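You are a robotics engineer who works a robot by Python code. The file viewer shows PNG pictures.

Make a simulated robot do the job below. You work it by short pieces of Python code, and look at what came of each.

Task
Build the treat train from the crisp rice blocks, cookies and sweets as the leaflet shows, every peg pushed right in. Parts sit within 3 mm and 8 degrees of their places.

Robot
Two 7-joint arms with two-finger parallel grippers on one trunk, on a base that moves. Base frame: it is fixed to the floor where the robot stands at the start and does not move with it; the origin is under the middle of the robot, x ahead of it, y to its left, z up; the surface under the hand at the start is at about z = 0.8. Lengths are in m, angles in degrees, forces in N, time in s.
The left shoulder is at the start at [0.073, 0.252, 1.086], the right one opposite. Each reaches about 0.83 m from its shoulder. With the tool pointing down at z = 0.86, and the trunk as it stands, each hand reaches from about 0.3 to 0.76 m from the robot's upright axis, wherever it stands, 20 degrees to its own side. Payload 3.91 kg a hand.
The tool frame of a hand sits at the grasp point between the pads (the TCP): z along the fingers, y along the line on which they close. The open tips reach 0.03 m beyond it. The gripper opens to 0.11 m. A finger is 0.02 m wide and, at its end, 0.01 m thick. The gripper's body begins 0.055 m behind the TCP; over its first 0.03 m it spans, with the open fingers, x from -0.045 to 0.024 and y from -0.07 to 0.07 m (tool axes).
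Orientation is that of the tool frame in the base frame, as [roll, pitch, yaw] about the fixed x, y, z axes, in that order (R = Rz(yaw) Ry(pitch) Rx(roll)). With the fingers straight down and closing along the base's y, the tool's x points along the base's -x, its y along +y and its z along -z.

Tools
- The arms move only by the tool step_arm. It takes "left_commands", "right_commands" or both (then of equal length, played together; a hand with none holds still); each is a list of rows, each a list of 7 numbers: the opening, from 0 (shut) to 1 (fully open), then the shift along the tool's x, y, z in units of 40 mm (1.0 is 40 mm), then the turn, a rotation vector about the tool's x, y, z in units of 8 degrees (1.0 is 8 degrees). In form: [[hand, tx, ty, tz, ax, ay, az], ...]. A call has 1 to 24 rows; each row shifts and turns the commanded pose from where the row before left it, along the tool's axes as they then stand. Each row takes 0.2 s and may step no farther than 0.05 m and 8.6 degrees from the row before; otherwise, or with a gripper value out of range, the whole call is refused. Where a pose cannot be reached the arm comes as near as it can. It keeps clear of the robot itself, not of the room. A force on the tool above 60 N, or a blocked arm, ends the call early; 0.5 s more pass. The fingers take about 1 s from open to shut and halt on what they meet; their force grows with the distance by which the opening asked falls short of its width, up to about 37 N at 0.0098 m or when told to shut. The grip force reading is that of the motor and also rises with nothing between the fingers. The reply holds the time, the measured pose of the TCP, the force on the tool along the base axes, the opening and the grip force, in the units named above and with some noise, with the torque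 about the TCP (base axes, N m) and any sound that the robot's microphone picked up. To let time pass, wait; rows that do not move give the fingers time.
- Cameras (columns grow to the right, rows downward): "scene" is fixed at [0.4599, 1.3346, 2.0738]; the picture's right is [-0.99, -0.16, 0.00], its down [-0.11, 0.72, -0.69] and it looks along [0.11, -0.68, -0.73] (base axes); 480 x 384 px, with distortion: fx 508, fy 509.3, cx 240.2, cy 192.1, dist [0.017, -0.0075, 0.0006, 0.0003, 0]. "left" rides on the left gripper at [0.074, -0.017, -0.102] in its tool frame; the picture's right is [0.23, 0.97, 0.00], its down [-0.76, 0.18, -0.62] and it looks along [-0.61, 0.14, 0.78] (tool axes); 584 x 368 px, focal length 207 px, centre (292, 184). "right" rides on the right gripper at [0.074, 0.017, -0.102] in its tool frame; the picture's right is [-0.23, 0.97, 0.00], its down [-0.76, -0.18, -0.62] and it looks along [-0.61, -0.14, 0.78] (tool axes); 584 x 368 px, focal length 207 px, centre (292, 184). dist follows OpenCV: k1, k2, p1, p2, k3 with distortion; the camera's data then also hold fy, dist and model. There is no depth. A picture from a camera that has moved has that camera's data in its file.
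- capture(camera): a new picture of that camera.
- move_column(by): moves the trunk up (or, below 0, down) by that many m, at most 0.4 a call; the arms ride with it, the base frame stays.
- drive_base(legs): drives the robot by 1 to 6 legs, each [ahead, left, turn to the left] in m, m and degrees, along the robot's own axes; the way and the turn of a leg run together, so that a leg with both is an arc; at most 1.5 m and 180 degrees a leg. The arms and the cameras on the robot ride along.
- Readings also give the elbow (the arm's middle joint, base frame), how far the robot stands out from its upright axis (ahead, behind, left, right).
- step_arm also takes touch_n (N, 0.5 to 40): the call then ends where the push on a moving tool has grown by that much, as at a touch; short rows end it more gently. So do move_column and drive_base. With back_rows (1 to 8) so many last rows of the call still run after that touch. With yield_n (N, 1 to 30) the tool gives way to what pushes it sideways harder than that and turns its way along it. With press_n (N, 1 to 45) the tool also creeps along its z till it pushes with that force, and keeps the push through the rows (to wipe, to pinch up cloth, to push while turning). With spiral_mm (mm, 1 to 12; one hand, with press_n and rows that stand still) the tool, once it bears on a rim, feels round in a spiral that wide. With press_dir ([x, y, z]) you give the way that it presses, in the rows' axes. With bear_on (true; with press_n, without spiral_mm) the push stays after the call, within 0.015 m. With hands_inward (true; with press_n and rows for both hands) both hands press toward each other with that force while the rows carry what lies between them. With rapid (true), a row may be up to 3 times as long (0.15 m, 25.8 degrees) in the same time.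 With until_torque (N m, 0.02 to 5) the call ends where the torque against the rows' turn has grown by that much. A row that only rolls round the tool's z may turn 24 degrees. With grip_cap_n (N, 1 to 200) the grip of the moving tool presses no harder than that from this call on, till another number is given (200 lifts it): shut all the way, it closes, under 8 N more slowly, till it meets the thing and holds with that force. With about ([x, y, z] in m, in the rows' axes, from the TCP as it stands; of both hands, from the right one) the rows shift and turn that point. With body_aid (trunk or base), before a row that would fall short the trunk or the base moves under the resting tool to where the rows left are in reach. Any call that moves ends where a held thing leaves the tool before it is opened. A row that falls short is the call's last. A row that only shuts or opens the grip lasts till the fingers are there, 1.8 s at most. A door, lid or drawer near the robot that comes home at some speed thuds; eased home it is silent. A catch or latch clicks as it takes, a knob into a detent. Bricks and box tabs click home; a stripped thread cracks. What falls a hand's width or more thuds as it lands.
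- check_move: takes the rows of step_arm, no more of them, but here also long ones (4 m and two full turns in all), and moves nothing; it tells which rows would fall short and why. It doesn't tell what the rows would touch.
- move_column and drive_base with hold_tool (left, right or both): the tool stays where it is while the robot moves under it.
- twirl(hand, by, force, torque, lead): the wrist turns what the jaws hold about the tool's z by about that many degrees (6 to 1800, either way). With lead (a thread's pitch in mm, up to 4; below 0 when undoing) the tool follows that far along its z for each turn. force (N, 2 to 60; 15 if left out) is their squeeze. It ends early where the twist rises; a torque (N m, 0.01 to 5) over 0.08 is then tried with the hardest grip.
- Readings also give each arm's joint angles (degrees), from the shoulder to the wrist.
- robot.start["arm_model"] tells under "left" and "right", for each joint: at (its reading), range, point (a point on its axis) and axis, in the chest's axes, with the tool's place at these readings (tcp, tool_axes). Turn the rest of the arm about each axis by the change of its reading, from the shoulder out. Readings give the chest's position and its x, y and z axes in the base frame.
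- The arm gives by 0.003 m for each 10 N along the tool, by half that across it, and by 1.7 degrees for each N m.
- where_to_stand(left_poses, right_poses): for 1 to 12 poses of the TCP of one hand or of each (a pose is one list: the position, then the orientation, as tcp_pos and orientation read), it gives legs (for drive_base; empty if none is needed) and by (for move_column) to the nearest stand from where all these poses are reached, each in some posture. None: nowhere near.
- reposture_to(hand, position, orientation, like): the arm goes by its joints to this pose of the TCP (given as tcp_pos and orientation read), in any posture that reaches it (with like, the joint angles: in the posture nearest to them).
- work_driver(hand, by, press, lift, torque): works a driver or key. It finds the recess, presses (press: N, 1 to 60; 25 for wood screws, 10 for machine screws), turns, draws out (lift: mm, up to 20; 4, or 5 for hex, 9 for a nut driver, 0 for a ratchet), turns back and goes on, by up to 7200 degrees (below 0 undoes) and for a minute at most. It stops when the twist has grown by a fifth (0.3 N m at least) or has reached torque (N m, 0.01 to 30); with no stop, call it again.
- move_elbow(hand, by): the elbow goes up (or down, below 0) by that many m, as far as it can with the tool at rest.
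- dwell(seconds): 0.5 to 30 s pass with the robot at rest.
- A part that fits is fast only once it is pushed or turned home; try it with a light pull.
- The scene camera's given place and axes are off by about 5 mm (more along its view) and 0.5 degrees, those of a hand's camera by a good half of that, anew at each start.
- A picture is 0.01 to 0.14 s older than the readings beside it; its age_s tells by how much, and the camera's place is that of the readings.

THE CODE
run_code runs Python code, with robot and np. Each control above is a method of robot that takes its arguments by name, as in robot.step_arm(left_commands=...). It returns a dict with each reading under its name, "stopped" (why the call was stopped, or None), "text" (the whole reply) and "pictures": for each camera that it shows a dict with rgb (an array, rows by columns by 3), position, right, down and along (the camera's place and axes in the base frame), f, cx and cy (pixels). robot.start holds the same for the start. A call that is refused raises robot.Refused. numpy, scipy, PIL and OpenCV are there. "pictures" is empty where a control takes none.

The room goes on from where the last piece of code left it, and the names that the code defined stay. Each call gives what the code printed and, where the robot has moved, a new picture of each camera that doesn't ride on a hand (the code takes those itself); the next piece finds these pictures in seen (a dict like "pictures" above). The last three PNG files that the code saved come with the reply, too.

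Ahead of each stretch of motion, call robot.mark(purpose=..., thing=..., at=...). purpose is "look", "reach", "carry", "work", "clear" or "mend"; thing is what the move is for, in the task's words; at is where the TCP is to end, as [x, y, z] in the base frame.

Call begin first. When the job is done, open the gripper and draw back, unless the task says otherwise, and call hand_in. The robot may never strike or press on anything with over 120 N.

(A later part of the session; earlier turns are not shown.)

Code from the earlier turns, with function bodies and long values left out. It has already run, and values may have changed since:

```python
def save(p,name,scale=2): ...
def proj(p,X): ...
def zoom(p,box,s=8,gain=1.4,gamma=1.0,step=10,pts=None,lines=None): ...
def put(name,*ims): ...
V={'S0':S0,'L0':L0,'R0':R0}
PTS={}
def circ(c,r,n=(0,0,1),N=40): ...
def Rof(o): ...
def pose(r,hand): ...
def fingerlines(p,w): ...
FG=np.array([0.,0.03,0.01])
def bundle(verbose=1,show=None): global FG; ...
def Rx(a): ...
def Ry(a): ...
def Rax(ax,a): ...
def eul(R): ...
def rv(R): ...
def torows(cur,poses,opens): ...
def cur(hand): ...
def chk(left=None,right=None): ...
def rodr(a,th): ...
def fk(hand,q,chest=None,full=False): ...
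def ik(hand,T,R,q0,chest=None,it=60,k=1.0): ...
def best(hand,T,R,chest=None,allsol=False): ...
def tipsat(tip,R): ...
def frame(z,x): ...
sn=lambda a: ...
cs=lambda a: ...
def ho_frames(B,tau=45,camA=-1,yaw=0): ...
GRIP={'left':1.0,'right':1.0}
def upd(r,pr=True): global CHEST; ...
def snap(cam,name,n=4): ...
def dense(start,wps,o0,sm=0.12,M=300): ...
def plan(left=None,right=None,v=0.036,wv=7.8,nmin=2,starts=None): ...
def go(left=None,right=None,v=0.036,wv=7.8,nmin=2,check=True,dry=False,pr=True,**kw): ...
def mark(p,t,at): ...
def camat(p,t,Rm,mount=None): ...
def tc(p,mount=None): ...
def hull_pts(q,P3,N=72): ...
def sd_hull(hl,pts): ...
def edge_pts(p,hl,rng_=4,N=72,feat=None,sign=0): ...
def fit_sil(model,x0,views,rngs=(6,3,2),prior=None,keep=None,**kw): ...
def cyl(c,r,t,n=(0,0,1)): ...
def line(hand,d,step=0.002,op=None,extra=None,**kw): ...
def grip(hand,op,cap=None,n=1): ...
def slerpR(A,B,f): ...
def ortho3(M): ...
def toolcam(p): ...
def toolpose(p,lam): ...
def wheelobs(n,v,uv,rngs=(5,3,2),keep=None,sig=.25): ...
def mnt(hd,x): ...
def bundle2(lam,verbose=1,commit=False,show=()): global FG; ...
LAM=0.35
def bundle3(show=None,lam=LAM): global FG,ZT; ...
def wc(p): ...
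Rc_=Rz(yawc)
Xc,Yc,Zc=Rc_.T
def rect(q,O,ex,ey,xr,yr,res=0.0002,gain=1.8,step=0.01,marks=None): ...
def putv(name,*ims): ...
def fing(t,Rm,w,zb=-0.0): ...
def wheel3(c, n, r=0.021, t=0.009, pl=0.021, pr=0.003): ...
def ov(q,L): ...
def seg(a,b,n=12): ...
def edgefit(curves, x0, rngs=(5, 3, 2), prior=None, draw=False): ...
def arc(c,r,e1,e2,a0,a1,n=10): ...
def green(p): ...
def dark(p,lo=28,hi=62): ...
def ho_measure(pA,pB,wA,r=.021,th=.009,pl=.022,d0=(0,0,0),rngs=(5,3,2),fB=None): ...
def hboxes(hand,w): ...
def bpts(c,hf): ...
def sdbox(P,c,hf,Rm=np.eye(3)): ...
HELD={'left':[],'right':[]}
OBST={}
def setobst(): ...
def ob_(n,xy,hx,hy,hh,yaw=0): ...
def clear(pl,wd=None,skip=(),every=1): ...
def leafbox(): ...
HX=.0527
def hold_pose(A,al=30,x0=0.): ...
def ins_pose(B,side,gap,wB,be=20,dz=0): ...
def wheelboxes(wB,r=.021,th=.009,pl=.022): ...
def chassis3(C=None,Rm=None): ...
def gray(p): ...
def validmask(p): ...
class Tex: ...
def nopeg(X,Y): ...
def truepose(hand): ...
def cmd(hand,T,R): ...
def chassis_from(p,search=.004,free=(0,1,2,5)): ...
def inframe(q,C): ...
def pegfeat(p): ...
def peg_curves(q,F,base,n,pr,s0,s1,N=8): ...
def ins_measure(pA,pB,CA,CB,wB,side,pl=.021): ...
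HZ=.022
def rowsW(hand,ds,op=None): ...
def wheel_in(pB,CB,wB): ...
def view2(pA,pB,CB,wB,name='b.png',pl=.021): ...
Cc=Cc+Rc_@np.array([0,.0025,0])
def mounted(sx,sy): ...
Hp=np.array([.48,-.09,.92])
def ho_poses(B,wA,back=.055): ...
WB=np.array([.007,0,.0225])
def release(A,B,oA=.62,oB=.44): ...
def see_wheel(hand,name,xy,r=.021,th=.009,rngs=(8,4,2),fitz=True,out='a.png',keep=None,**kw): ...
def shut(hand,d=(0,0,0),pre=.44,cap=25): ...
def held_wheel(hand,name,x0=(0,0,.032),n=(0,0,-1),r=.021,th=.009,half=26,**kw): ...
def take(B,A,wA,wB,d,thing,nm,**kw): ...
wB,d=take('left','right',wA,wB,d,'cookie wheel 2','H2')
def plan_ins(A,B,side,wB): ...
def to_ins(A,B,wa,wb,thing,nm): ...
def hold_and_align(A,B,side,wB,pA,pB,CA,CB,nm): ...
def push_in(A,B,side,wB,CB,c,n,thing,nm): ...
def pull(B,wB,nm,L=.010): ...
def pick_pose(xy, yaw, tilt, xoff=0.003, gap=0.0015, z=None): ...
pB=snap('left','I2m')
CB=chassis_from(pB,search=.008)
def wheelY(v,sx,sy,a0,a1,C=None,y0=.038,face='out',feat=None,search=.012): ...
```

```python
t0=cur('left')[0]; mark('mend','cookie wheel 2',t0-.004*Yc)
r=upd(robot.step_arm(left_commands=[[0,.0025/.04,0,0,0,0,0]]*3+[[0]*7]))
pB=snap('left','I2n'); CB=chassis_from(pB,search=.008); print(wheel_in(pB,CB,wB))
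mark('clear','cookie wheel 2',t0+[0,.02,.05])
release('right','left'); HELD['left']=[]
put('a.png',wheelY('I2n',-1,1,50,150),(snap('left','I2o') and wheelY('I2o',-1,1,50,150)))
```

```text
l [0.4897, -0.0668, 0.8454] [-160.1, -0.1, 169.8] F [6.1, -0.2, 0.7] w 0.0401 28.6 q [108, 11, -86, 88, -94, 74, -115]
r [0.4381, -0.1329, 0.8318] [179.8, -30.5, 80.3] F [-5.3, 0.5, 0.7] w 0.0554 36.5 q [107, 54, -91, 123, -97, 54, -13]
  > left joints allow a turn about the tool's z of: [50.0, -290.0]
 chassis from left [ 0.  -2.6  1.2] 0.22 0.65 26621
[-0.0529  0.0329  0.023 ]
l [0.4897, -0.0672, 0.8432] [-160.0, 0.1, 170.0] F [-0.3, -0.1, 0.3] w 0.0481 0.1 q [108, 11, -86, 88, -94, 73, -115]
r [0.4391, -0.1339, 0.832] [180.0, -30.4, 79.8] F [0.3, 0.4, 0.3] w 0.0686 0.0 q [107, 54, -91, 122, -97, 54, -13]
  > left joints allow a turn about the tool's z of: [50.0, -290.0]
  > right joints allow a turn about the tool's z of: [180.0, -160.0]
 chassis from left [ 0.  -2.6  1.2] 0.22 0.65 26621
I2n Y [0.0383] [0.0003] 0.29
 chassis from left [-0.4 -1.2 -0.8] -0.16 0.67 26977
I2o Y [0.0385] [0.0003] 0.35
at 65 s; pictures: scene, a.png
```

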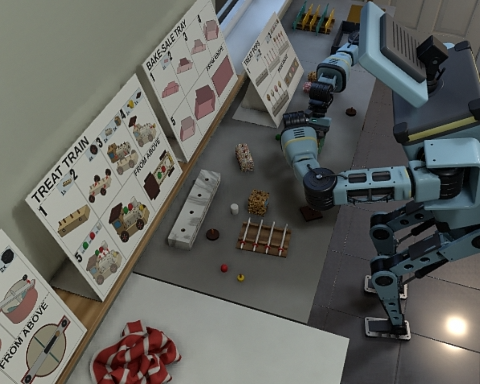

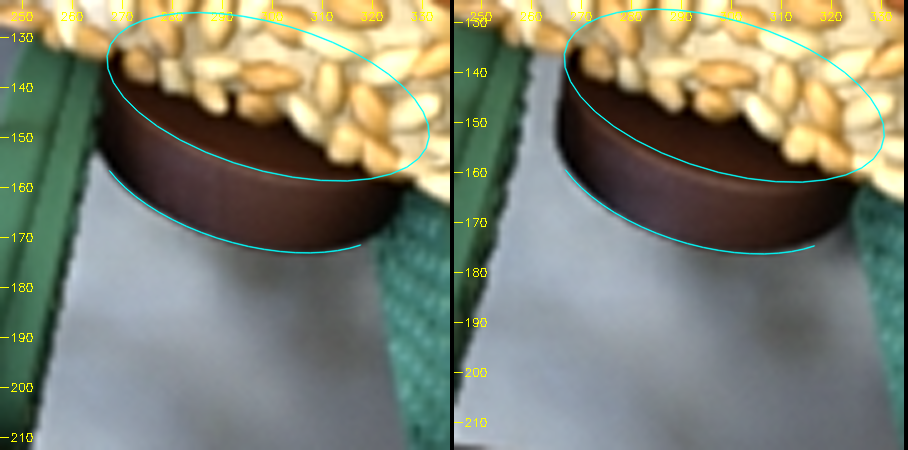

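```python
Cc=Cc+Rc_@np.array([0,-.001,0]); setobst(); mounted(1,1); mounted(-1,1)
g,RP=pick_pose(PTS['w2'],25,21)
(tA,RA),(tB,RB)=ho_poses('right',np.array([0,0,.027]))
tl,Rl=cur('left'); tr,Rr=cur('right')
wl_=[(tl-Rl[:,2]*.055,Rl,.44),(np.array([.56,.08,.945]),slerpR(Rl,RP,.3),.52),(g+[-.03,-.04,.09],RP,.54),(g+[0,0,.045],RP,.54)]
wr_=[(tr-Rr[:,2]*.055,Rr,.62),(tB,RB,.58)]
pl=go(left=wl_,right=wr_,dry=True); clear(pl)
mark('reach','cookie wheel 3',g)
go(left=wl_,right=wr_)
x=see_wheel('left','L20',PTS['w2'])
save(V['L20'],'b.png'); save(snap('right','R20'),'c.png')
```

```text
16 rows: every row is in reach
{'hands': (6, 0), 'l-table': (17, 0), 'l-chassis': (1, 0), 'l-cpegs': (25, 0), 'l-marble': (22, 15), 'l-m-11': (3, 0), 'r-table': (4, 0), 'r-chassis': (7, 3), 'r-m11': (4, 2)}
l [0.7121, 0.3308, 0.8792] [179.8, 20.7, -155.7] F [0.2, 0.8, -0.5] w 0.0591 0.0 q [118, 34, -89, 62, -108, 76, -126]
r [0.481, -0.1491, 0.9702] [180.0, -44.8, 89.6] F [0.2, -0.3, 0.6] w 0.0646 0.1 q [114, 57, -77, 112, -64, 61, -40]
  > left joints allow a turn about the tool's z of: [40.0, -320.0]
  > right joints allow a turn about the tool's z of: [250.0, -130.0]
 seen [0.7166 0.3335 0.7996] 0.1 in tool [0.023  0.0004 0.0775] n 72
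at 69 s; pictures: scene, a.png, b.png, c.png
```

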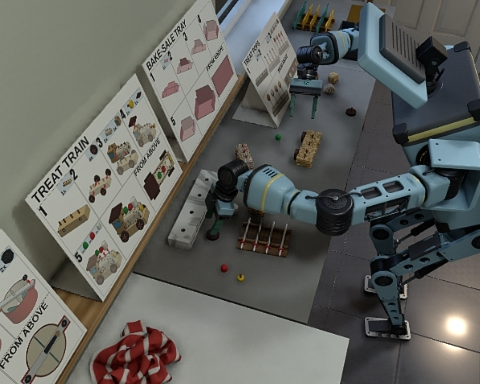

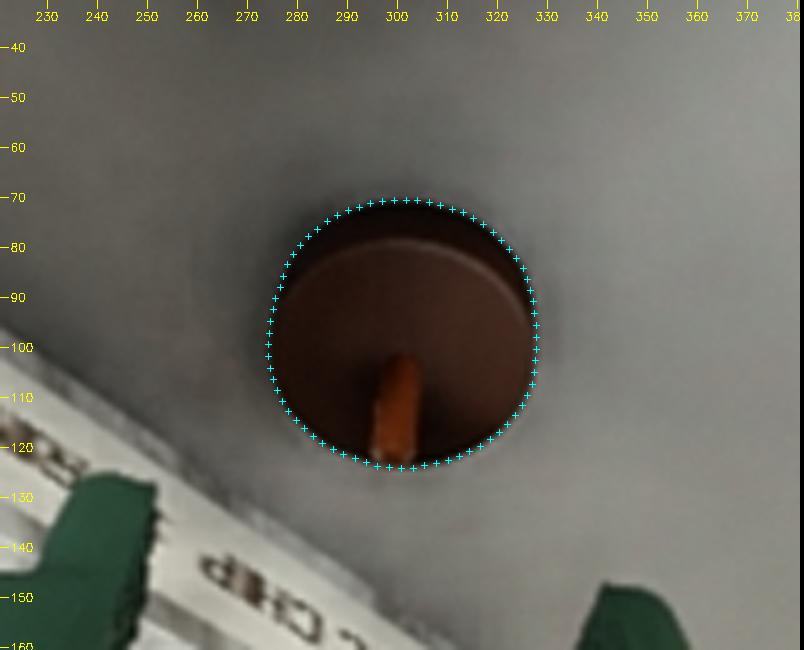

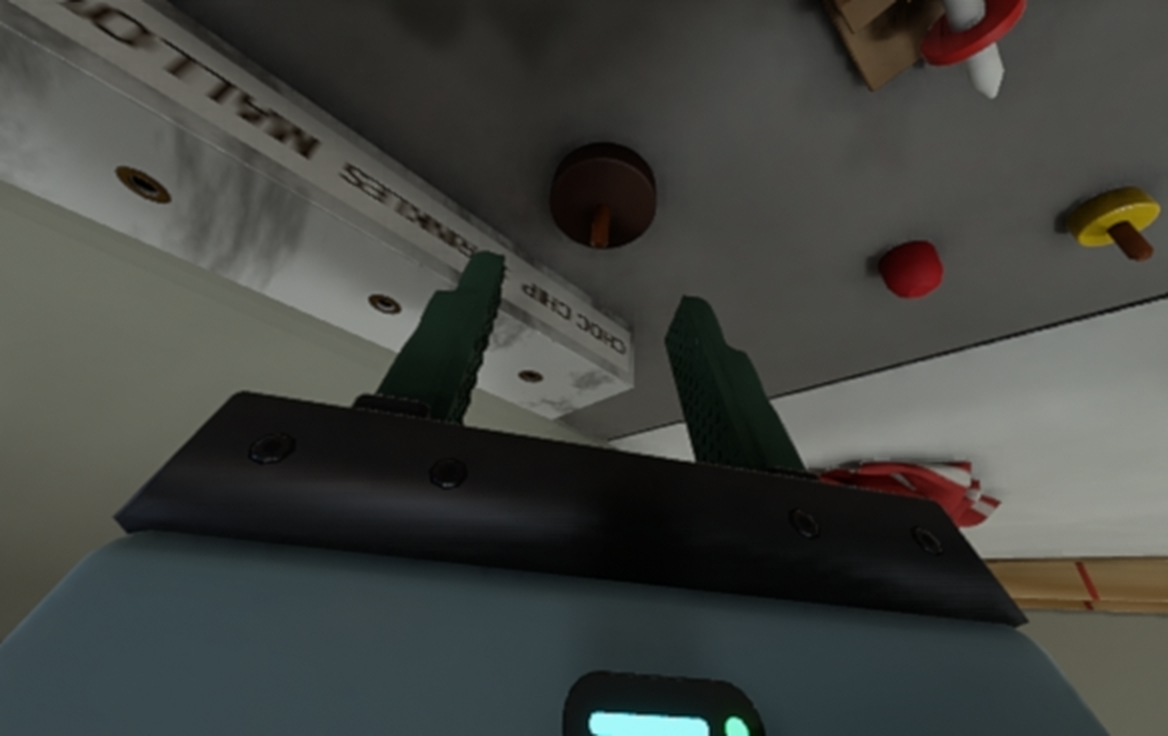

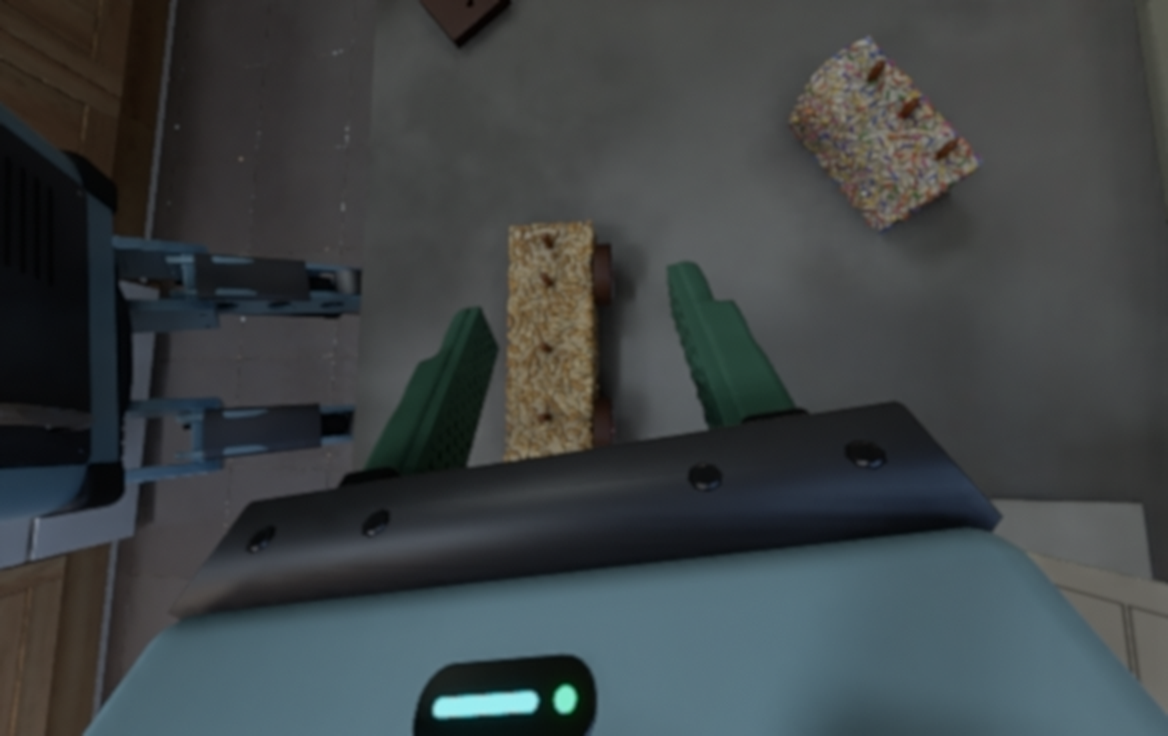

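```python
def pick_down(hand,x,yaw,tilt,nm,op=.5,**kw):
    g,R=pick_pose(x,yaw,tilt,z=x[2]); go(**{hand:[cmd(hand,g+[0,0,.003],R)+(op,)]},v=.02)
    x=see_wheel(hand,nm,x,rngs=(5,3,2),**kw); t1,R1=truepose(hand); g,R=pick_pose(x,yaw,tilt,z=x[2]); print('left to go',g-t1)
    return x,R1.T@(g-t1),R1
x,dd,R1=pick_down('left',x,25,21,'L21')
assert np.abs(dd).max()<.006
shut('left',dd)
nA=truepose('left')[1].T@np.array([0,0,1.]); t1,R1=truepose('left')
wA=held_wheel('left','L22',x0=R1.T@(x-t1),n=nA); print(nA,wA)
put('b.png',zoom(V['L22'],(230,90,370,210),6,gain=2.5,lines=ov(tc(V['L22']),wheel3(wA,nA))))
```

```text
l [0.7088, 0.328, 0.8332] [180.0, 21.0, -155.3] F [0.7, -0.4, -0.4] w 0.0551 0.1 q [114, 34, -90, 61, -111, 71, -124]
r [0.481, -0.1494, 0.9702] [180.0, -44.8, 89.6] F [0.2, 0.0, 0.1] w 0.0646 0.1 q [114, 57, -77, 112, -64, 61, -40]
  > left joints allow a turn about the tool's z of: [50.0, -320.0]
 seen [0.7152 0.3327 0.8009] 0.11 in tool [0.0042 0.0013 0.0336] n 71
left to go [-0.      0.0014 -0.0004]
l [0.7098, 0.3285, 0.8333] [180.0, 21.0, -155.3] F [-0.1, -0.3, -0.3] w 0.0398 21.8 q [114, 34, -90, 61, -111, 71, -124]
r [0.481, -0.1494, 0.9702] [180.0, -44.8, 89.6] F [0.3, 0.9, -1.1] w 0.0646 0.0 q [114, 57, -77, 112, -64, 61, -40]
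  > left joints allow a turn about the tool's z of: [50.0, -320.0]
 held [ 0.0045 -0.0001  0.0331] 0.1 46
[-0.36    0.0004 -0.933 ] [ 0.0028 -0.0001  0.0289]
at 72 s; pictures: scene, a.png, b.png
```

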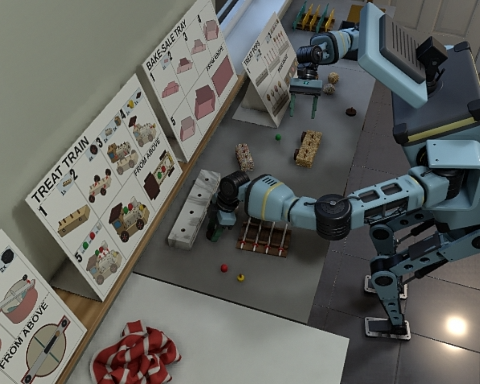

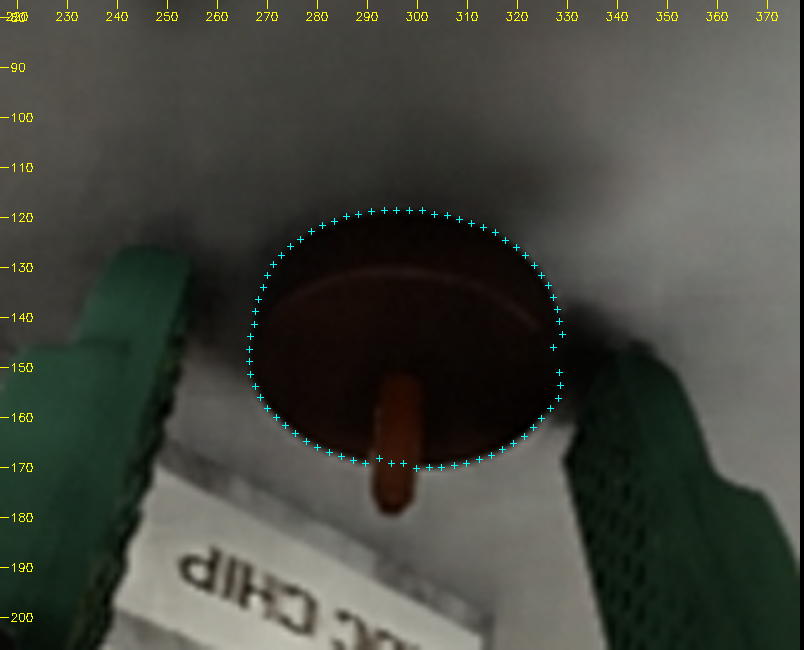

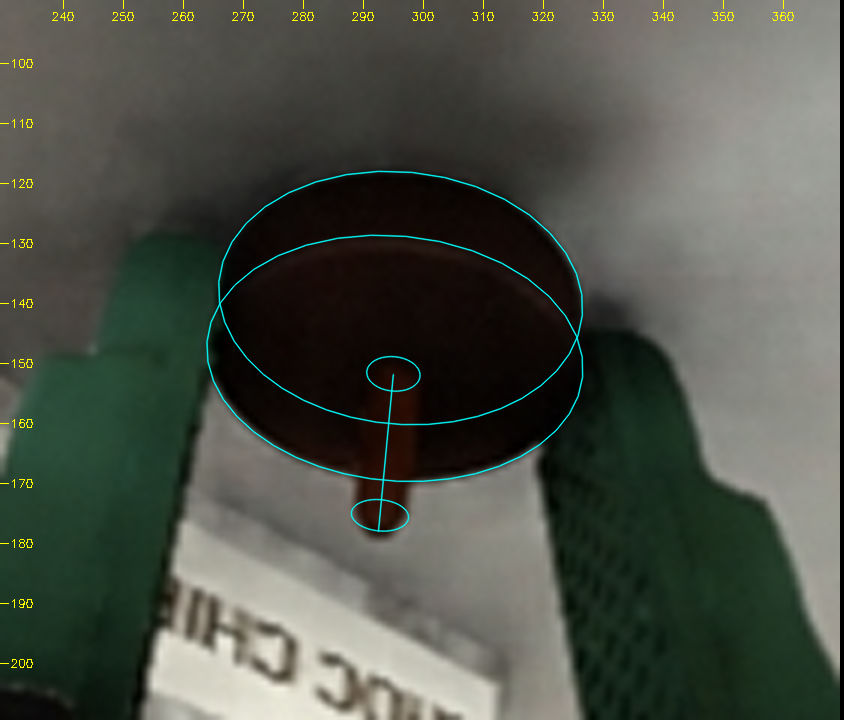

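```python
import inspect
def ho_poses(B,wA,back=.055,nA=(0,0,-1)):
    RA,RB=ho_frames(B); th=np.degrees(np.arctan2(-nA[0],-nA[2])); RA=RA@Ry(-th)
    assert np.linalg.norm(RA@np.array(nA)-RB[:,0])<.02,(RA@np.array(nA),RB[:,0])
    return (Hp-RA@wA,RA),(Hp-RB@(WB+[0,0,back]),RB)
def ho_measure(pA,pB,wA,r=.021,th=.009,pl=.022,d0=(0,0,0),rngs=(5,3,2),fB=None,nA=(0,0,-1)):
    TA_,RA_=toolpose(pA,LAM); TB_,RB_=toolpose(pB,LAM); qA=camat(pA,TA_,RA_); qB=camat(pB,TB_,RB_)
    nw=RA_@np.array(nA); hw=FG[2]; zt=FG[1]; yB=pB['w']/2+FG[0]
    sB=np.sign((qA['position']-TB_)@RB_[:,1]); gA=green(pA); dB=fB or dark(pB)
    def curves(d):
        d=RB_@d; cw=TA_+RA_@wA+d; C=[]
        e1=RB_[:,1]; e2=RB_[:,2]; sd_=np.sign((qB['position']-TB_)@e1)
        C.append((dB,proj(qB,arc(cw+nw*th/2,r,e1*sd_,e2,5,40,8))))
        C.append((dB,proj(qB,arc(cw-nw*th/2,r,e1*sd_,e2,-35,-5,8))))
        if abs(nA[0])<.1: C.append((dB,proj(qB,arc(cw+nw*th/2,r,-e1*sd_,e2,5,18,4))))
        C.append((dB,proj(qB,arc(cw-nw*th/2,r,-e1*sd_,e2,-25,-5,5))))
        P=lambda a,b,n:proj(qA,TB_-d+seg(a,b,n)@RB_.T)
        C.append((gA,P([hw,sB*yB,-.02],[hw,sB*yB,zt-.003],10)))
        far=(cw-TB_)@RB_[:,2]>.05
        xs=-hw if far else hw
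        C.append((gA,P([xs,sB*(yB+.001),zt],[xs,sB*(yB+.006),zt],6)))
        if far: C.append((gA,P([-hw,-sB*yB,-.012],[-hw,-sB*yB,zt-.012],6)))
        else: C.append((gA,P([-hw,-sB*yB,-.035],[-hw,-sB*yB,-.018],6)))
        return C
    d,sd,m=edgefit(curves,d0,rngs=rngs,prior=[.003]*3)
    cw=TA_+RA_@wA+RB_@d; wB=RB_.T@(cw-TB_); print('d',d,'sd',sd,round(m,2),'wheel in B',wB,'axis',RB_.T@nw)
    C=curves(d); cA=proj(qA,cw-RB_@d)[0].astype(int); cB=proj(qB,cw)[0].astype(int)
    put('a.png',zoom(pA,(cA[0]-90,cA[1]-95,cA[0]+90,cA[1]+55),5,gain=2,lines=[c for p,c in C if p is gA]+ov(qA,wheel3(cw-RB_@d,nw,r,th,pl))),
        zoom(pB,(cB[0]-50,cB[1]-50,cB[0]+50,cB[1]+50),6,gain=2,lines=[c for p,c in C if p is dB]))
    return wB,d
def take(B,A,wA,wB,d,thing,nm,**kw):
    t,Rm=cur(B); g=t+Rm@(wB-WB); mark('reach',thing,g)
    go(**{B:[(g,Rm,.5)]},v=.02)
    pA=snap(A,nm+'a');pB=snap(B,nm+'b'); wB,d=ho_measure(pA,pB,wA,d0=d,rngs=(3,2,2),**kw)
    if np.abs(wB-WB).max()>.0035: raise RuntimeError('not shutting')
    shut(B,wB-WB,cap=30)
    pA=snap(A,nm+'c');pB=snap(B,nm+'d'); return ho_measure(pA,pB,wA,d0=d,rngs=(2,2),**kw)
WB=np.array([.0082,0,.0225])
del OBST['w2'],OBST['w2p']
(tA,RA),(tB,RB)=ho_poses('right',wA,nA=nA)
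tl,Rl=cur('left'); HELD['left']=[(wA,np.array([.019,.017,.008]))]
wl_=[(tl+[-.01,-.005,.06],Rl),(np.array([.6,.17,.945]),slerpR(Rl,RA,.45)),(tA+[0,.04,.0],slerpR(Rl,RA,.95)),cmd('left',tA,RA)]
pl=go(left=wl_,dry=True); clear(pl); print(best('left',tA,RA))
```

```text
17 rows: every row is in reach
{'hands': (23, 16), 'l-table': (5, 0), 'l-cab': (17, 5)}
(27, [111, 24, -83, 117, -125, 55, -72], [0.38, 0.36, 1.03])
at 72 s; pictures: scene
```

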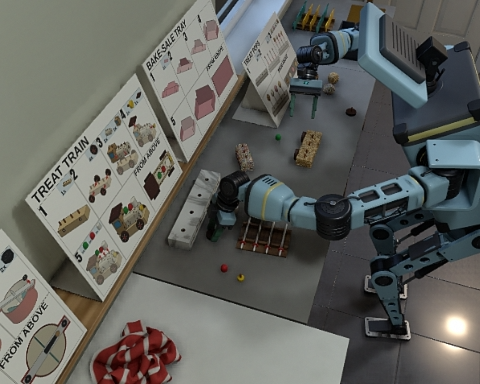

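```python
wl_=[(tl+[-.01,-.005,.07],Rl),(np.array([.61,.19,.96]),slerpR(Rl,RA,.4)),(tA+[0,.04,.0],slerpR(Rl,RA,.95)),cmd('left',tA,RA)]
mark('carry','cookie wheel 3',tA)
go(left=wl_)
wA=held_wheel('left','L23',x0=wA-nA*.0045,n=nA)
wB,d=ho_measure(V['L23'],snap('right','R21'),wA,nA=nA)
```

```text
l [0.4753, -0.071, 0.9378] [-133.2, 14.4, -164.6] F [-0.4, -0.2, -0.9] w 0.0398 22.1 q [106, 23, -80, 116, -125, 58, -75]
r [0.4811, -0.1494, 0.9702] [180.0, -44.8, 89.6] F [-1.0, -0.1, 0.0] w 0.0646 0.0 q [113, 57, -78, 112, -64, 61, -41]
  > left joints allow a turn about the tool's z of: [180.0, -260.0]
 held [0.0038 0.     0.0341] 0.1 45
d [-0.      0.0005  0.0009] sd [0.0004 0.0003 0.0003] 0.35 wheel in B [0.0042 0.0037 0.0797] axis [ 1.     -0.0032 -0.0052]
at 75 s; pictures: scene, a.png
```

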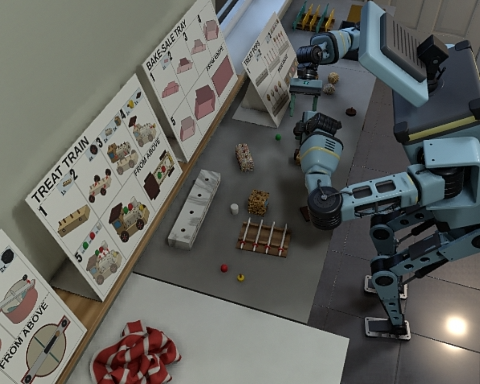

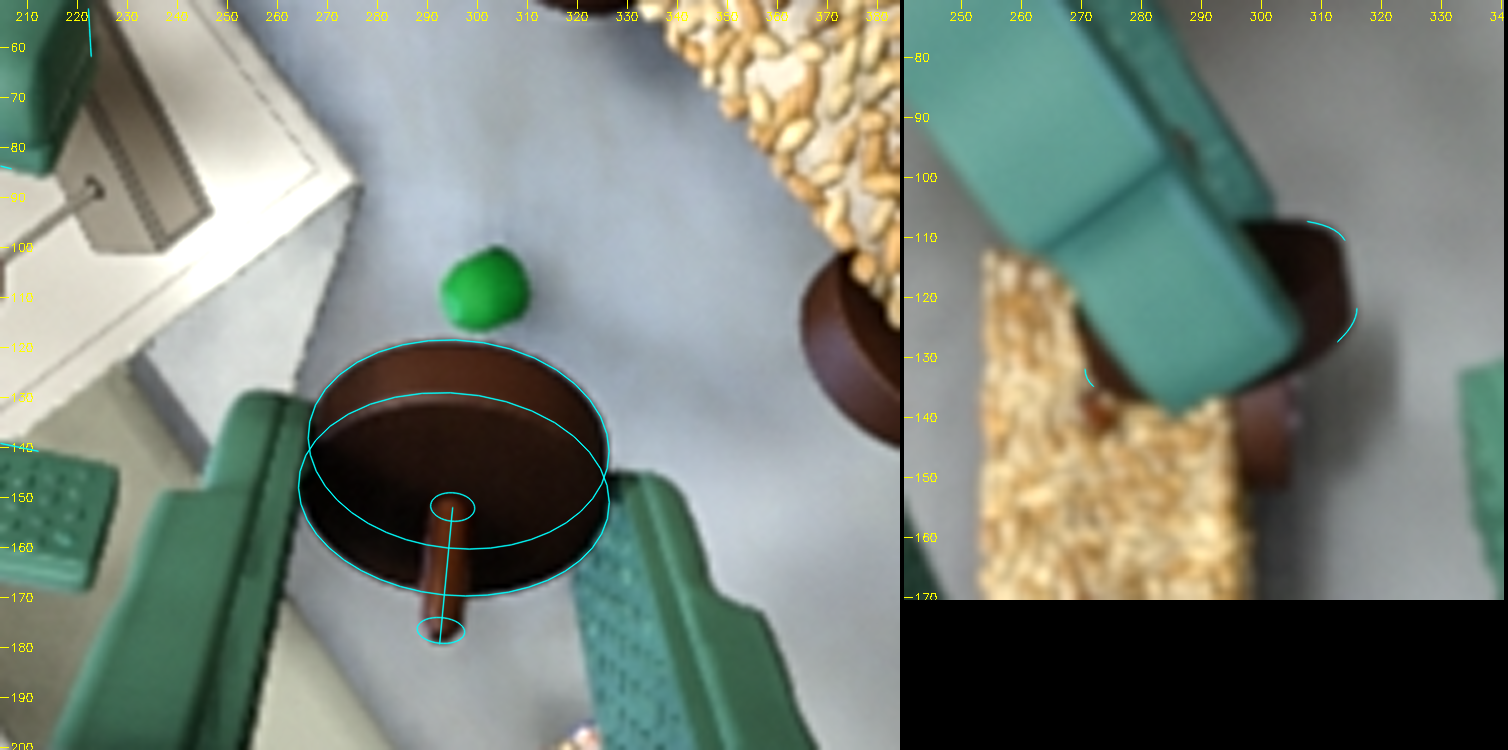

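```python
wB,d=take('right','left',wA,wB,d,'cookie wheel 3','H3',nA=nA)
wa,wb=plan_ins('left','right',-1,wB)
```

```text
l [0.4752, -0.0705, 0.938] [-133.3, 14.4, -164.7] F [0.4, 0.4, -0.4] w 0.0398 21.4 q [106, 24, -80, 116, -125, 58, -75]
r [0.4836, -0.1124, 0.9256] [-179.9, -45.1, 89.6] F [-0.3, 0.1, -0.5] w 0.0549 0.1 q [109, 52, -80, 111, -70, 55, -39]
  > right joints allow a turn about the tool's z of: [260.0, -130.0]
d [-0.0006 -0.0002 -0.0006] sd [0.0003 0.0002 0.0003] 0.17 wheel in B [0.0094 0.0001 0.0206] axis [ 1.     -0.0021 -0.0013]
l [0.4761, -0.0718, 0.9376] [-133.2, 14.4, -164.7] F [-0.2, -0.1, 0.1] w 0.0398 22.6 q [106, 24, -80, 116, -125, 58, -75]
r [0.4849, -0.1132, 0.9279] [-179.9, -45.1, 89.6] F [-0.5, -0.2, -0.1] w 0.0402 23.9 q [109, 52, -80, 111, -70, 55, -39]
  > right joints allow a turn about the tool's z of: [260.0, -130.0]
d [ 0.      0.0003 -0.0004] sd [0.0004 0.0003 0.0004] 0.34 wheel in B [ 0.0079 -0.      0.0227] axis [ 1.     -0.0018  0.0009]
15 rows: every row is in reach
{'hands': (23, 0), 'l-chassis': (12, 14), 'l-m-11': (7, 14), 'r-table': (5, 14), 'r-chassis': (8, 14), 'r-cpegs': (9, 7)}
every row is in reach
at 78 s; pictures: scene, a.png
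```

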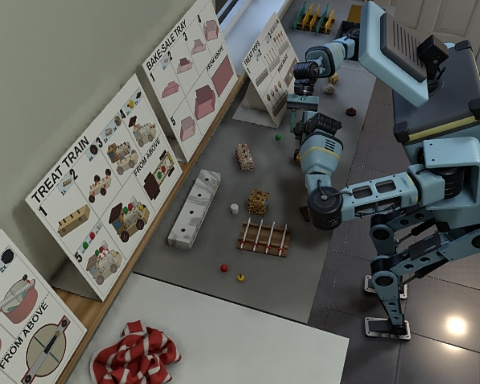

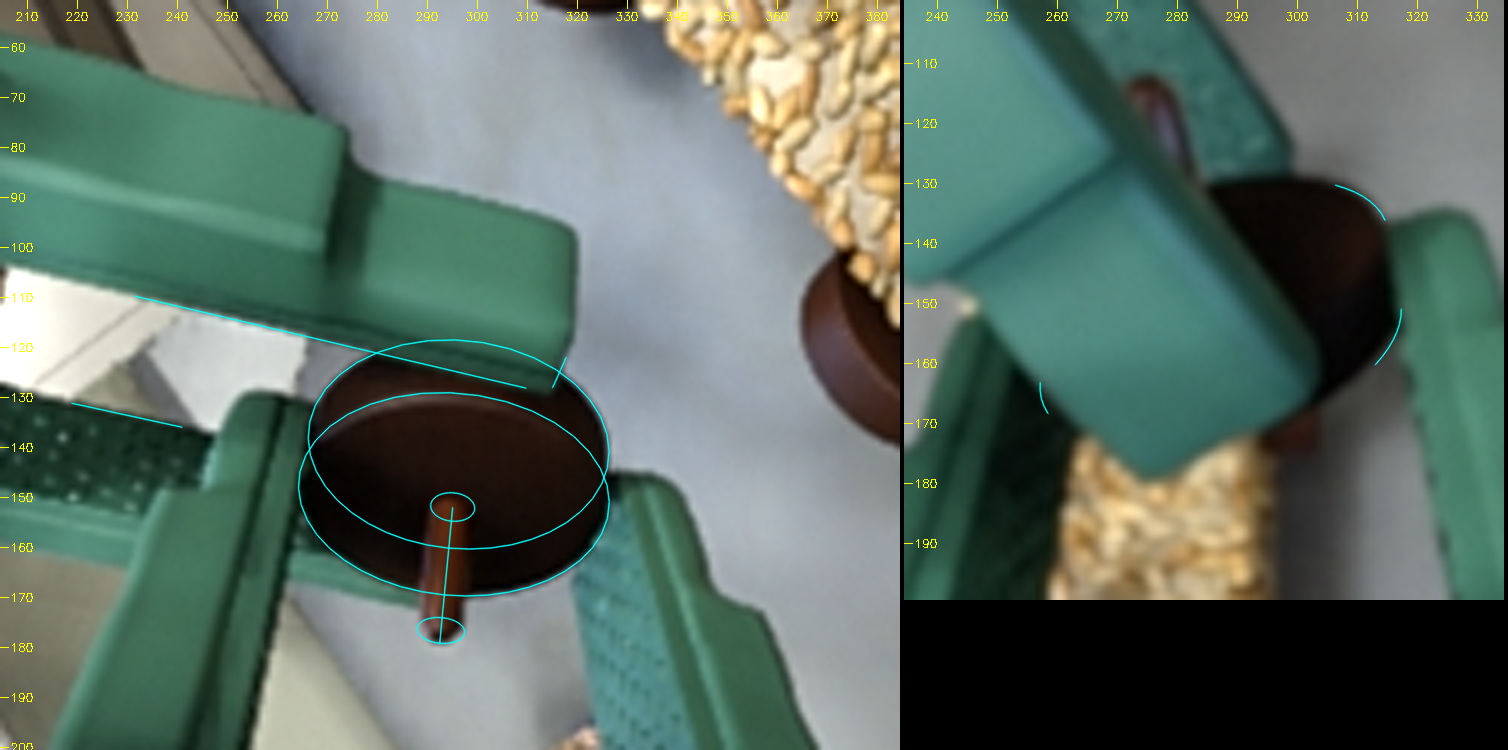

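```python
def plan_ins(A,B,side,wB):
    tH,RH=hold_pose(A); tI,RI=ins_pose(B,side,.029,wB,dz=.004); sg=1 if A=='left' else -1
    ta,Ra=cur(A); tb,Rb=cur(B)
    wa=[(ta+Rb[:,0]*.04,Ra,.6),(tH-RH[:,2]*.085+[0,sg*.015,0],slerpR(Ra,RH,.9),.68),cmd(A,tH-RH[:,2]*.04,RH)+(.68,)]
    wb=[(tb-Rb[:,0]*.02,Rb),(tI+side*.006*Yc+[0,-sg*.005,.062 if side<0 else .04],slerpR(Rb,RI,.9)),cmd(B,tI,RI)]
    HELD[A]=[];HELD[B]=wheelboxes(wB); g0=GRIP[A]; GRIP[A]=.52
    pl=go(**{A:wa,B:wb},dry=True); clear(pl); GRIP[A]=g0
    print(chk(**{A:[w[:2] for w in wa]+[(tH,RH)]*2,B:[w[:2] for w in wb]+[(tI,RI),ins_pose(B,side,0,wB)]}))
    return wa,wb
wa,wb=plan_ins('left','right',-1,wB)
pA,pB,CA,CB=to_ins('left','right',wa,wb,'cookie wheel 3','I3')
print(wheel_in(pB,CB,wB))
def show_ins(pA,pB,CA,CB,wB):
    TB_,RB_=toolpose(pB,LAM); W3=wheel3(TB_+RB_@wB,RB_[:,0],pl=.021)
    put('a.png',zoom(pA,(170,0,420,230),3,gain=1.6,lines=ov(wc(pA),chassis3(*CA)+W3)),zoom(pB,(170,0,420,230),3,gain=1.6,lines=ov(wc(pB),chassis3(*CB)+W3)))
show_ins(pA,pB,CA,CB,wB)
```

```text
16 rows: every row is in reach
{'hands': (23, 0), 'l-chassis': (12, 15), 'l-m-11': (7, 15), 'r-table': (5, 15), 'r-chassis': (8, 15), 'r-cpegs': (21, 7)}
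every row is in reach
l [0.4762, -0.0709, 0.9356] [-133.1, 14.9, -164.7] F [-0.1, -0.6, 1.3] w 0.0577 0.1 q [106, 24, -80, 116, -126, 58, -75]
r [0.4849, -0.113, 0.9281] [-179.9, -45.1, 89.6] F [0.1, -0.3, 0.1] w 0.04 29.0 q [109, 52, -80, 111, -70, 55, -39]
  > left joints allow a turn about the tool's z of: [180.0, -260.0]
l [0.4479, -0.0885, 0.8739] [179.6, -30.2, -99.9] F [0.1, 0.2, -0.6] w 0.0744 0.0 q [100, 13, -75, 98, -98, 74, -20]
r [0.3608, -0.1655, 0.8484] [-160.0, -0.1, -10.1] F [-0.8, -0.1, -0.4] w 0.04 29.2 q [113, 60, -95, 138, -101, 65, 89]
  > left joints allow a turn about the tool's z of: [150.0, -210.0]
  > right joints allow a turn about the tool's z of: [80.0, -260.0]
 chassis from left [-0.8 -1.2 -1. ] 0.06 0.81 28593
 chassis from right [-0.8 -0.5  0.4] 0.22 0.41 26566
[ 0.0532 -0.0629  0.0258]
at 82 s; pictures: scene, a.png
```

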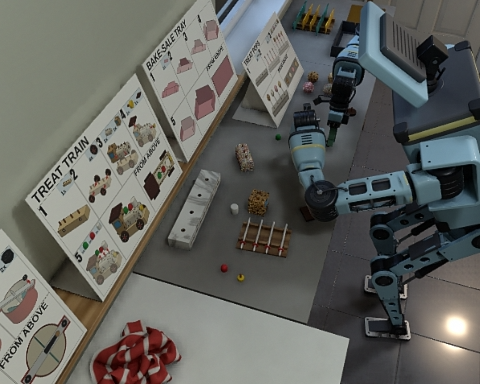

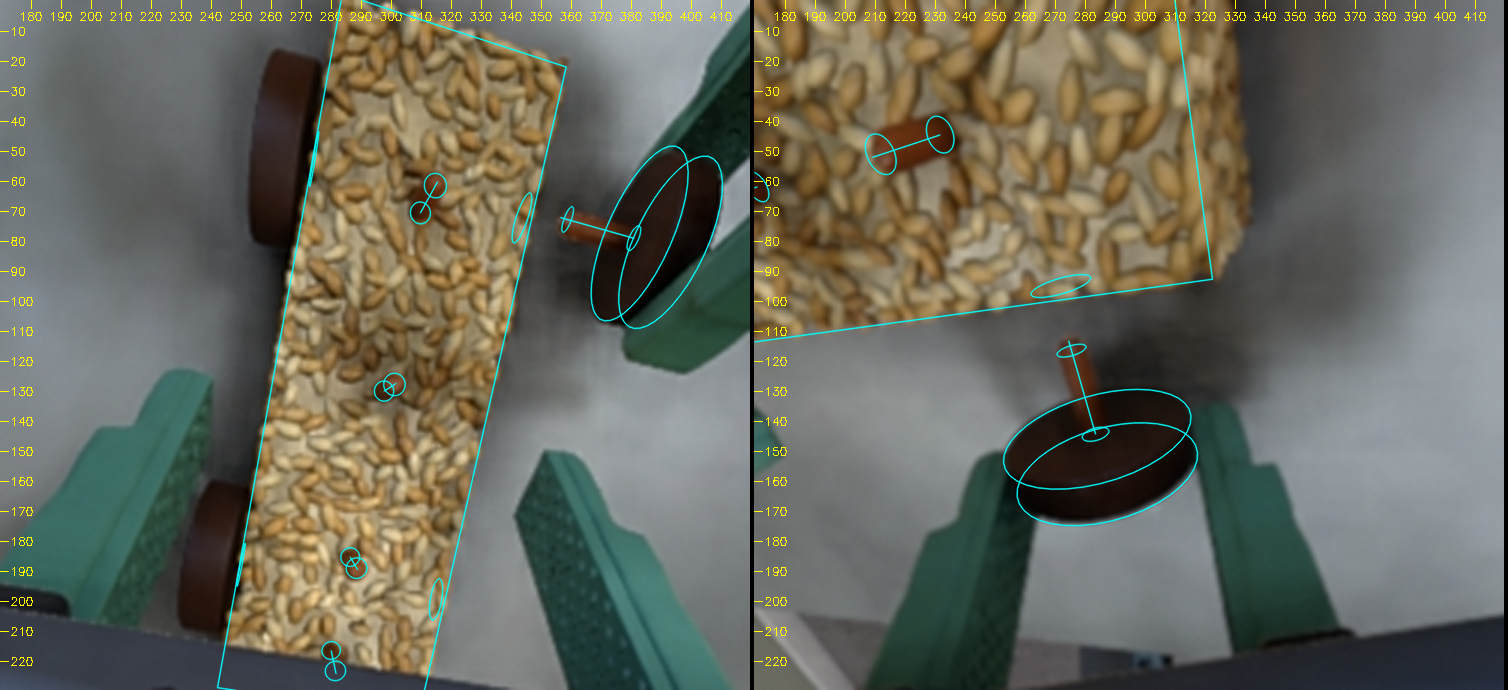

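```python
put('c.png',wheelY('I3a',1,1,40,140,y0=.039),wheelY('I3a',-1,1,40,140,y0=.039))
pA,pB,CA,CB,c,n=hold_and_align('left','right',-1,wB,pA,pB,CA,CB,'I3')
```

```text
chassis from left [-0.8 -1.2 -1. ] 0.06 0.81 28593
I3a Y [0.041] [0.0003] 0.45
 chassis from left [-0.8 -1.2 -1. ] 0.06 0.81 28593
I3a Y [0.0405] [0.0003] 0.4
x [ 0.     -0.0006 -0.0013 -0.0021  0.0033] sd [0.0004 0.0006 0.0195 0.0212 0.0002] 0.37 centre [ 0.0532 -0.0629  0.0251] axis [-0.0012  1.     -0.0008] tip [ 0.0531 -0.0374  0.0251]
l [0.4435, -0.103, 0.8333] [-180.0, -30.1, -100.2] F [-0.8, 0.0, -0.7] w 0.0679 0.0 q [97, 11, -78, 95, -102, 70, -21]
r [0.3665, -0.1665, 0.8466] [-160.0, -0.1, -10.0] F [-0.2, 0.2, -0.2] w 0.04 29.3 q [112, 60, -95, 137, -101, 65, 88]
  > left joints allow a turn about the tool's z of: [150.0, -220.0]
  > right joints allow a turn about the tool's z of: [80.0, -260.0]
l [0.4434, -0.1029, 0.8333] [-179.9, -30.1, -100.2] F [-0.1, -1.2, 0.4] w 0.0558 37.2 q [97, 11, -78, 95, -102, 70, -21]
r [0.3665, -0.1666, 0.8466] [-160.0, -0.1, -10.0] F [-0.5, -0.4, -0.6] w 0.04 29.6 q [112, 60, -95, 137, -101, 65, 88]
  > left joints allow a turn about the tool's z of: [150.0, -220.0]
 chassis from left [-0.7 -1.4  0.3] 0.02 0.78 23143
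 chassis from right [-1.  -0.8  1.4] 0.09 0.38 27292
x [ 0.0003 -0.0001 -0.0014 -0.0044  0.0034] sd [0.0003 0.0005 0.0188 0.0249 0.0002] 0.21 centre [ 0.0535 -0.0567  0.023 ] axis [-0.0051  1.     -0.0026] tip [ 0.0533 -0.0312  0.0229]
at 84 s; pictures: scene, c.png, b.png
```

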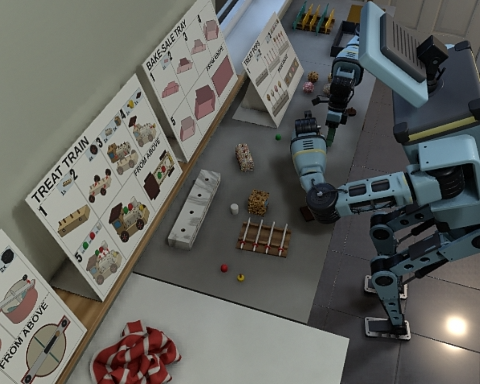

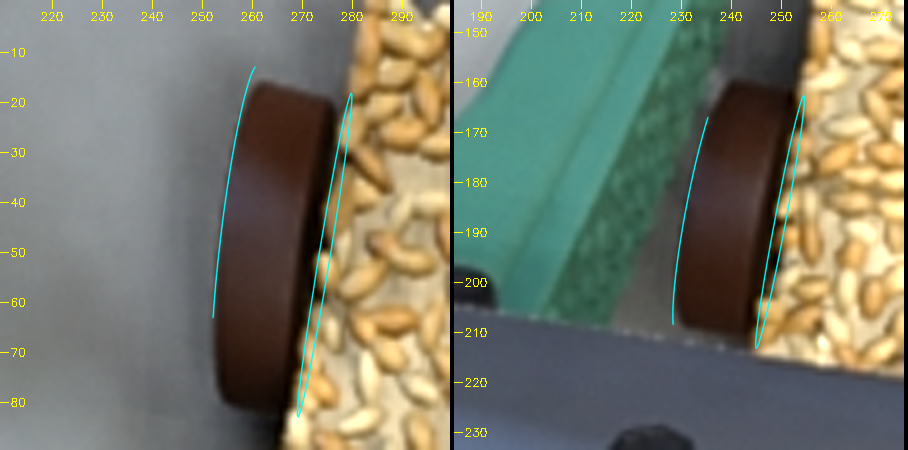

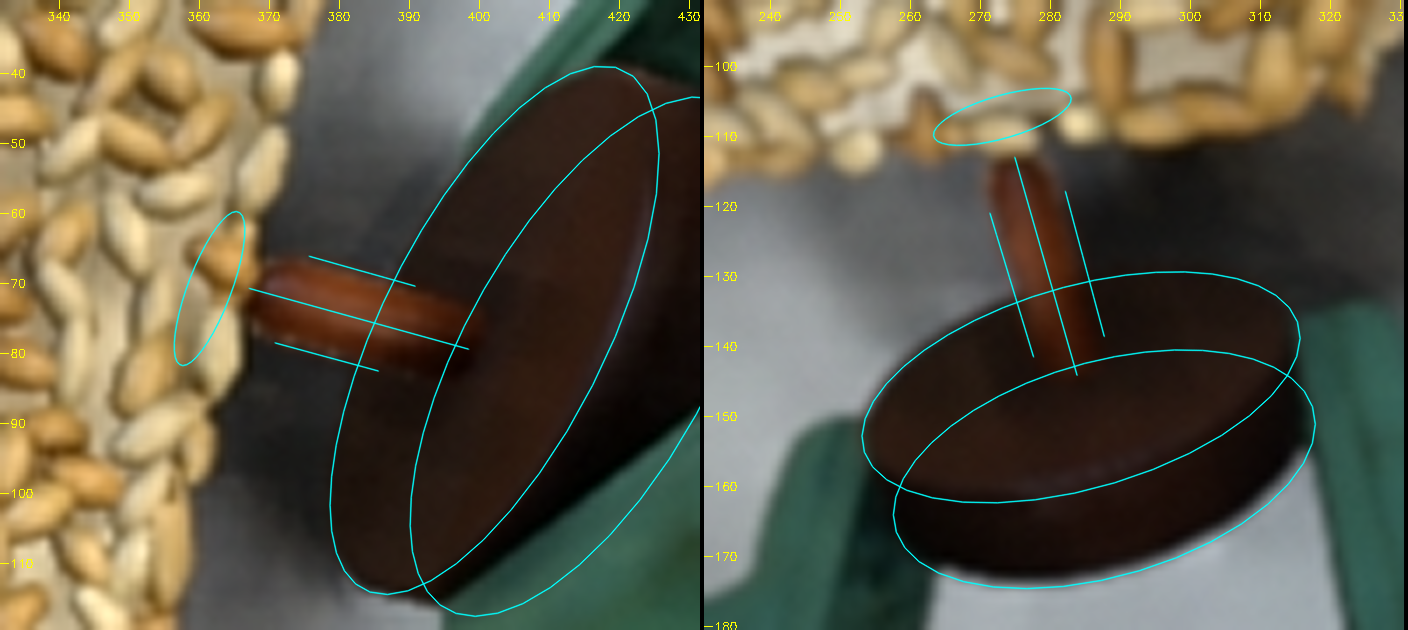

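```python
def topview(v,sx,sy,z=.043,search=.012,res=.00008,gain=2.2):
    C=chassis_from(V[v],search=search); q=inframe(wc(V[v]),C); print(v,'camera at',q['position'])
    a=rect(q,np.array([0,0,z]),np.array([0,sy*1.,0]),np.array([1.,0,0]),(.02,.046),(sx*HX-.026,sx*HX+.026),res,gain=gain,step=.005)
    return a
put('a.png',topview('I2e',-1,1),topview('I2h',-1,1),topview('I3a',-1,1),topview('R20',-1,1))
put('b.png',topview('L14',1,1),topview('I2a',1,1),topview('I3a',1,1),topview('I3c',1,1))
```

```text
chassis from right [-1.2 -3.4 -0.3] 0.82 0.73 22345
I2e camera at [0.0032 0.0202 0.1541]
 chassis from right [-0.3  1.  -0.5] -0.35 0.72 22408
I2h camera at [0.0025 0.0198 0.1544]
 chassis from left [-0.8 -1.2 -1. ] 0.06 0.81 28593
I3a camera at [-0.02    0.0208  0.1925]
 chassis from right [-1.4 -1.2 -1.9] 0.04 0.59 27576
R20 camera at [0.039  0.0676 0.2934]
 chassis from left [ 0.3 -4.6  0.8] -1.47 0.86 22861
L14 camera at [-0.0031  0.0193  0.1503]
 chassis from right [-0.7  0.5 -1.2] -0.15 0.68 28378
I2a camera at [0.0181 0.0228 0.1916]
 chassis from left [-0.8 -1.2 -1. ] 0.06 0.81 28593
I3a camera at [-0.02    0.0208  0.1925]
 chassis from left [-0.7 -1.4  0.3] 0.02 0.78 23143
I3c camera at [-0.0053  0.0183  0.1509]
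at 84 s; pictures: a.png, b.png
```

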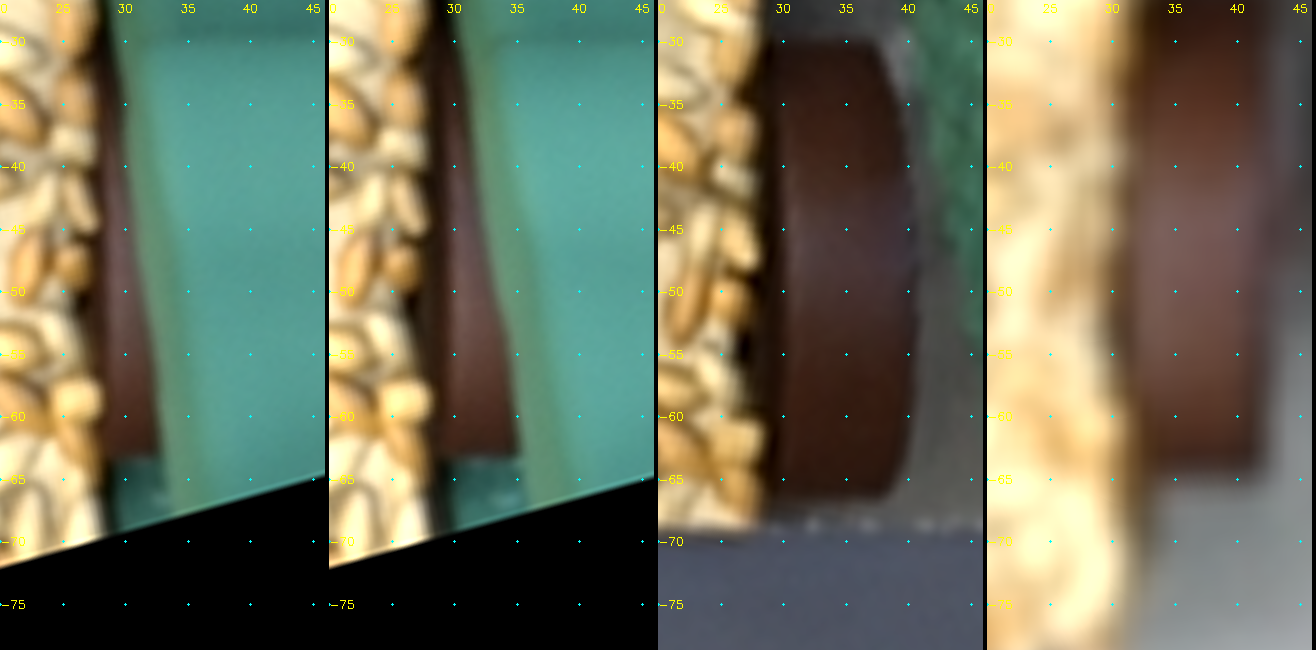

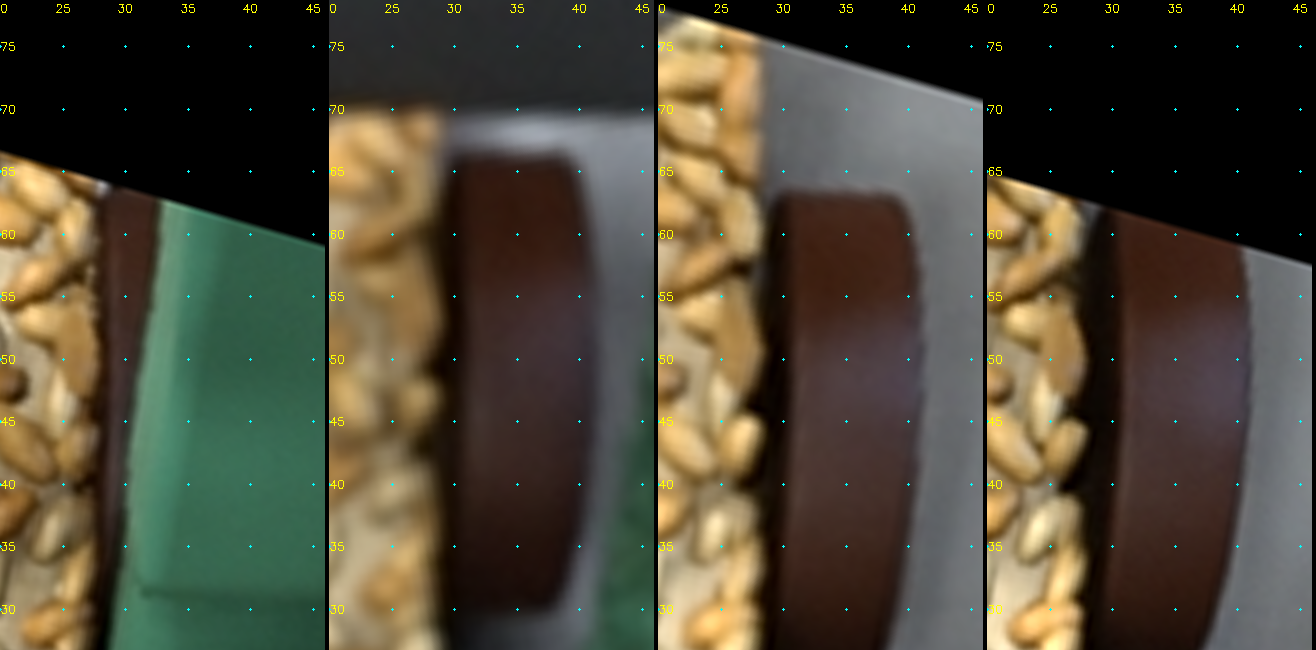

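```python
w=push_in('left','right',-1,wB,CB,c,n,'cookie wheel 3','I3')
put('a.png',topview('I3e',1,-1),topview('I3e',1,1))
```

```text
STOPPED stopped in row 12 (right hand): the force on the tool changed by as much as was asked; the commanded pose now lies on the row's line, as far along as the tool got
l [0.4476, -0.1031, 0.8324] [-179.8, -30.5, -98.9] F [2.1, -1.5, 0.0] w 0.0558 37.3 q [97, 11, -78, 95, -103, 70, -20]
r [0.3929, -0.1726, 0.8448] [-160.0, 0.0, -9.9] F [-1.6, 0.1, 1.2] w 0.04 29.0 q [112, 59, -94, 132, -98, 65, 83]
  > right joints allow a turn about the tool's z of: [90.0, -250.0]
  > stopped in row 12 (right hand): the force on the tool changed by as much as was asked; the commanded pose now lies on the row's line, as far along as the tool got
[ 0.0012  0.027  -0.0018]
 chassis from right [0.4 1.6 0.8] 1.3 0.38 28146
wheel [ 0.052  -0.0334  0.022 ]
 chassis from left [-1.1  2.6  0.3] 1.32 0.76 23068
I3e camera at [-0.0061  0.0181  0.1505]
 chassis from left [-1.1  2.6  0.3] 1.32 0.76 23068
I3e camera at [-0.0061  0.0181  0.1505]
at 87 s; pictures: scene, b.png, a.png
```

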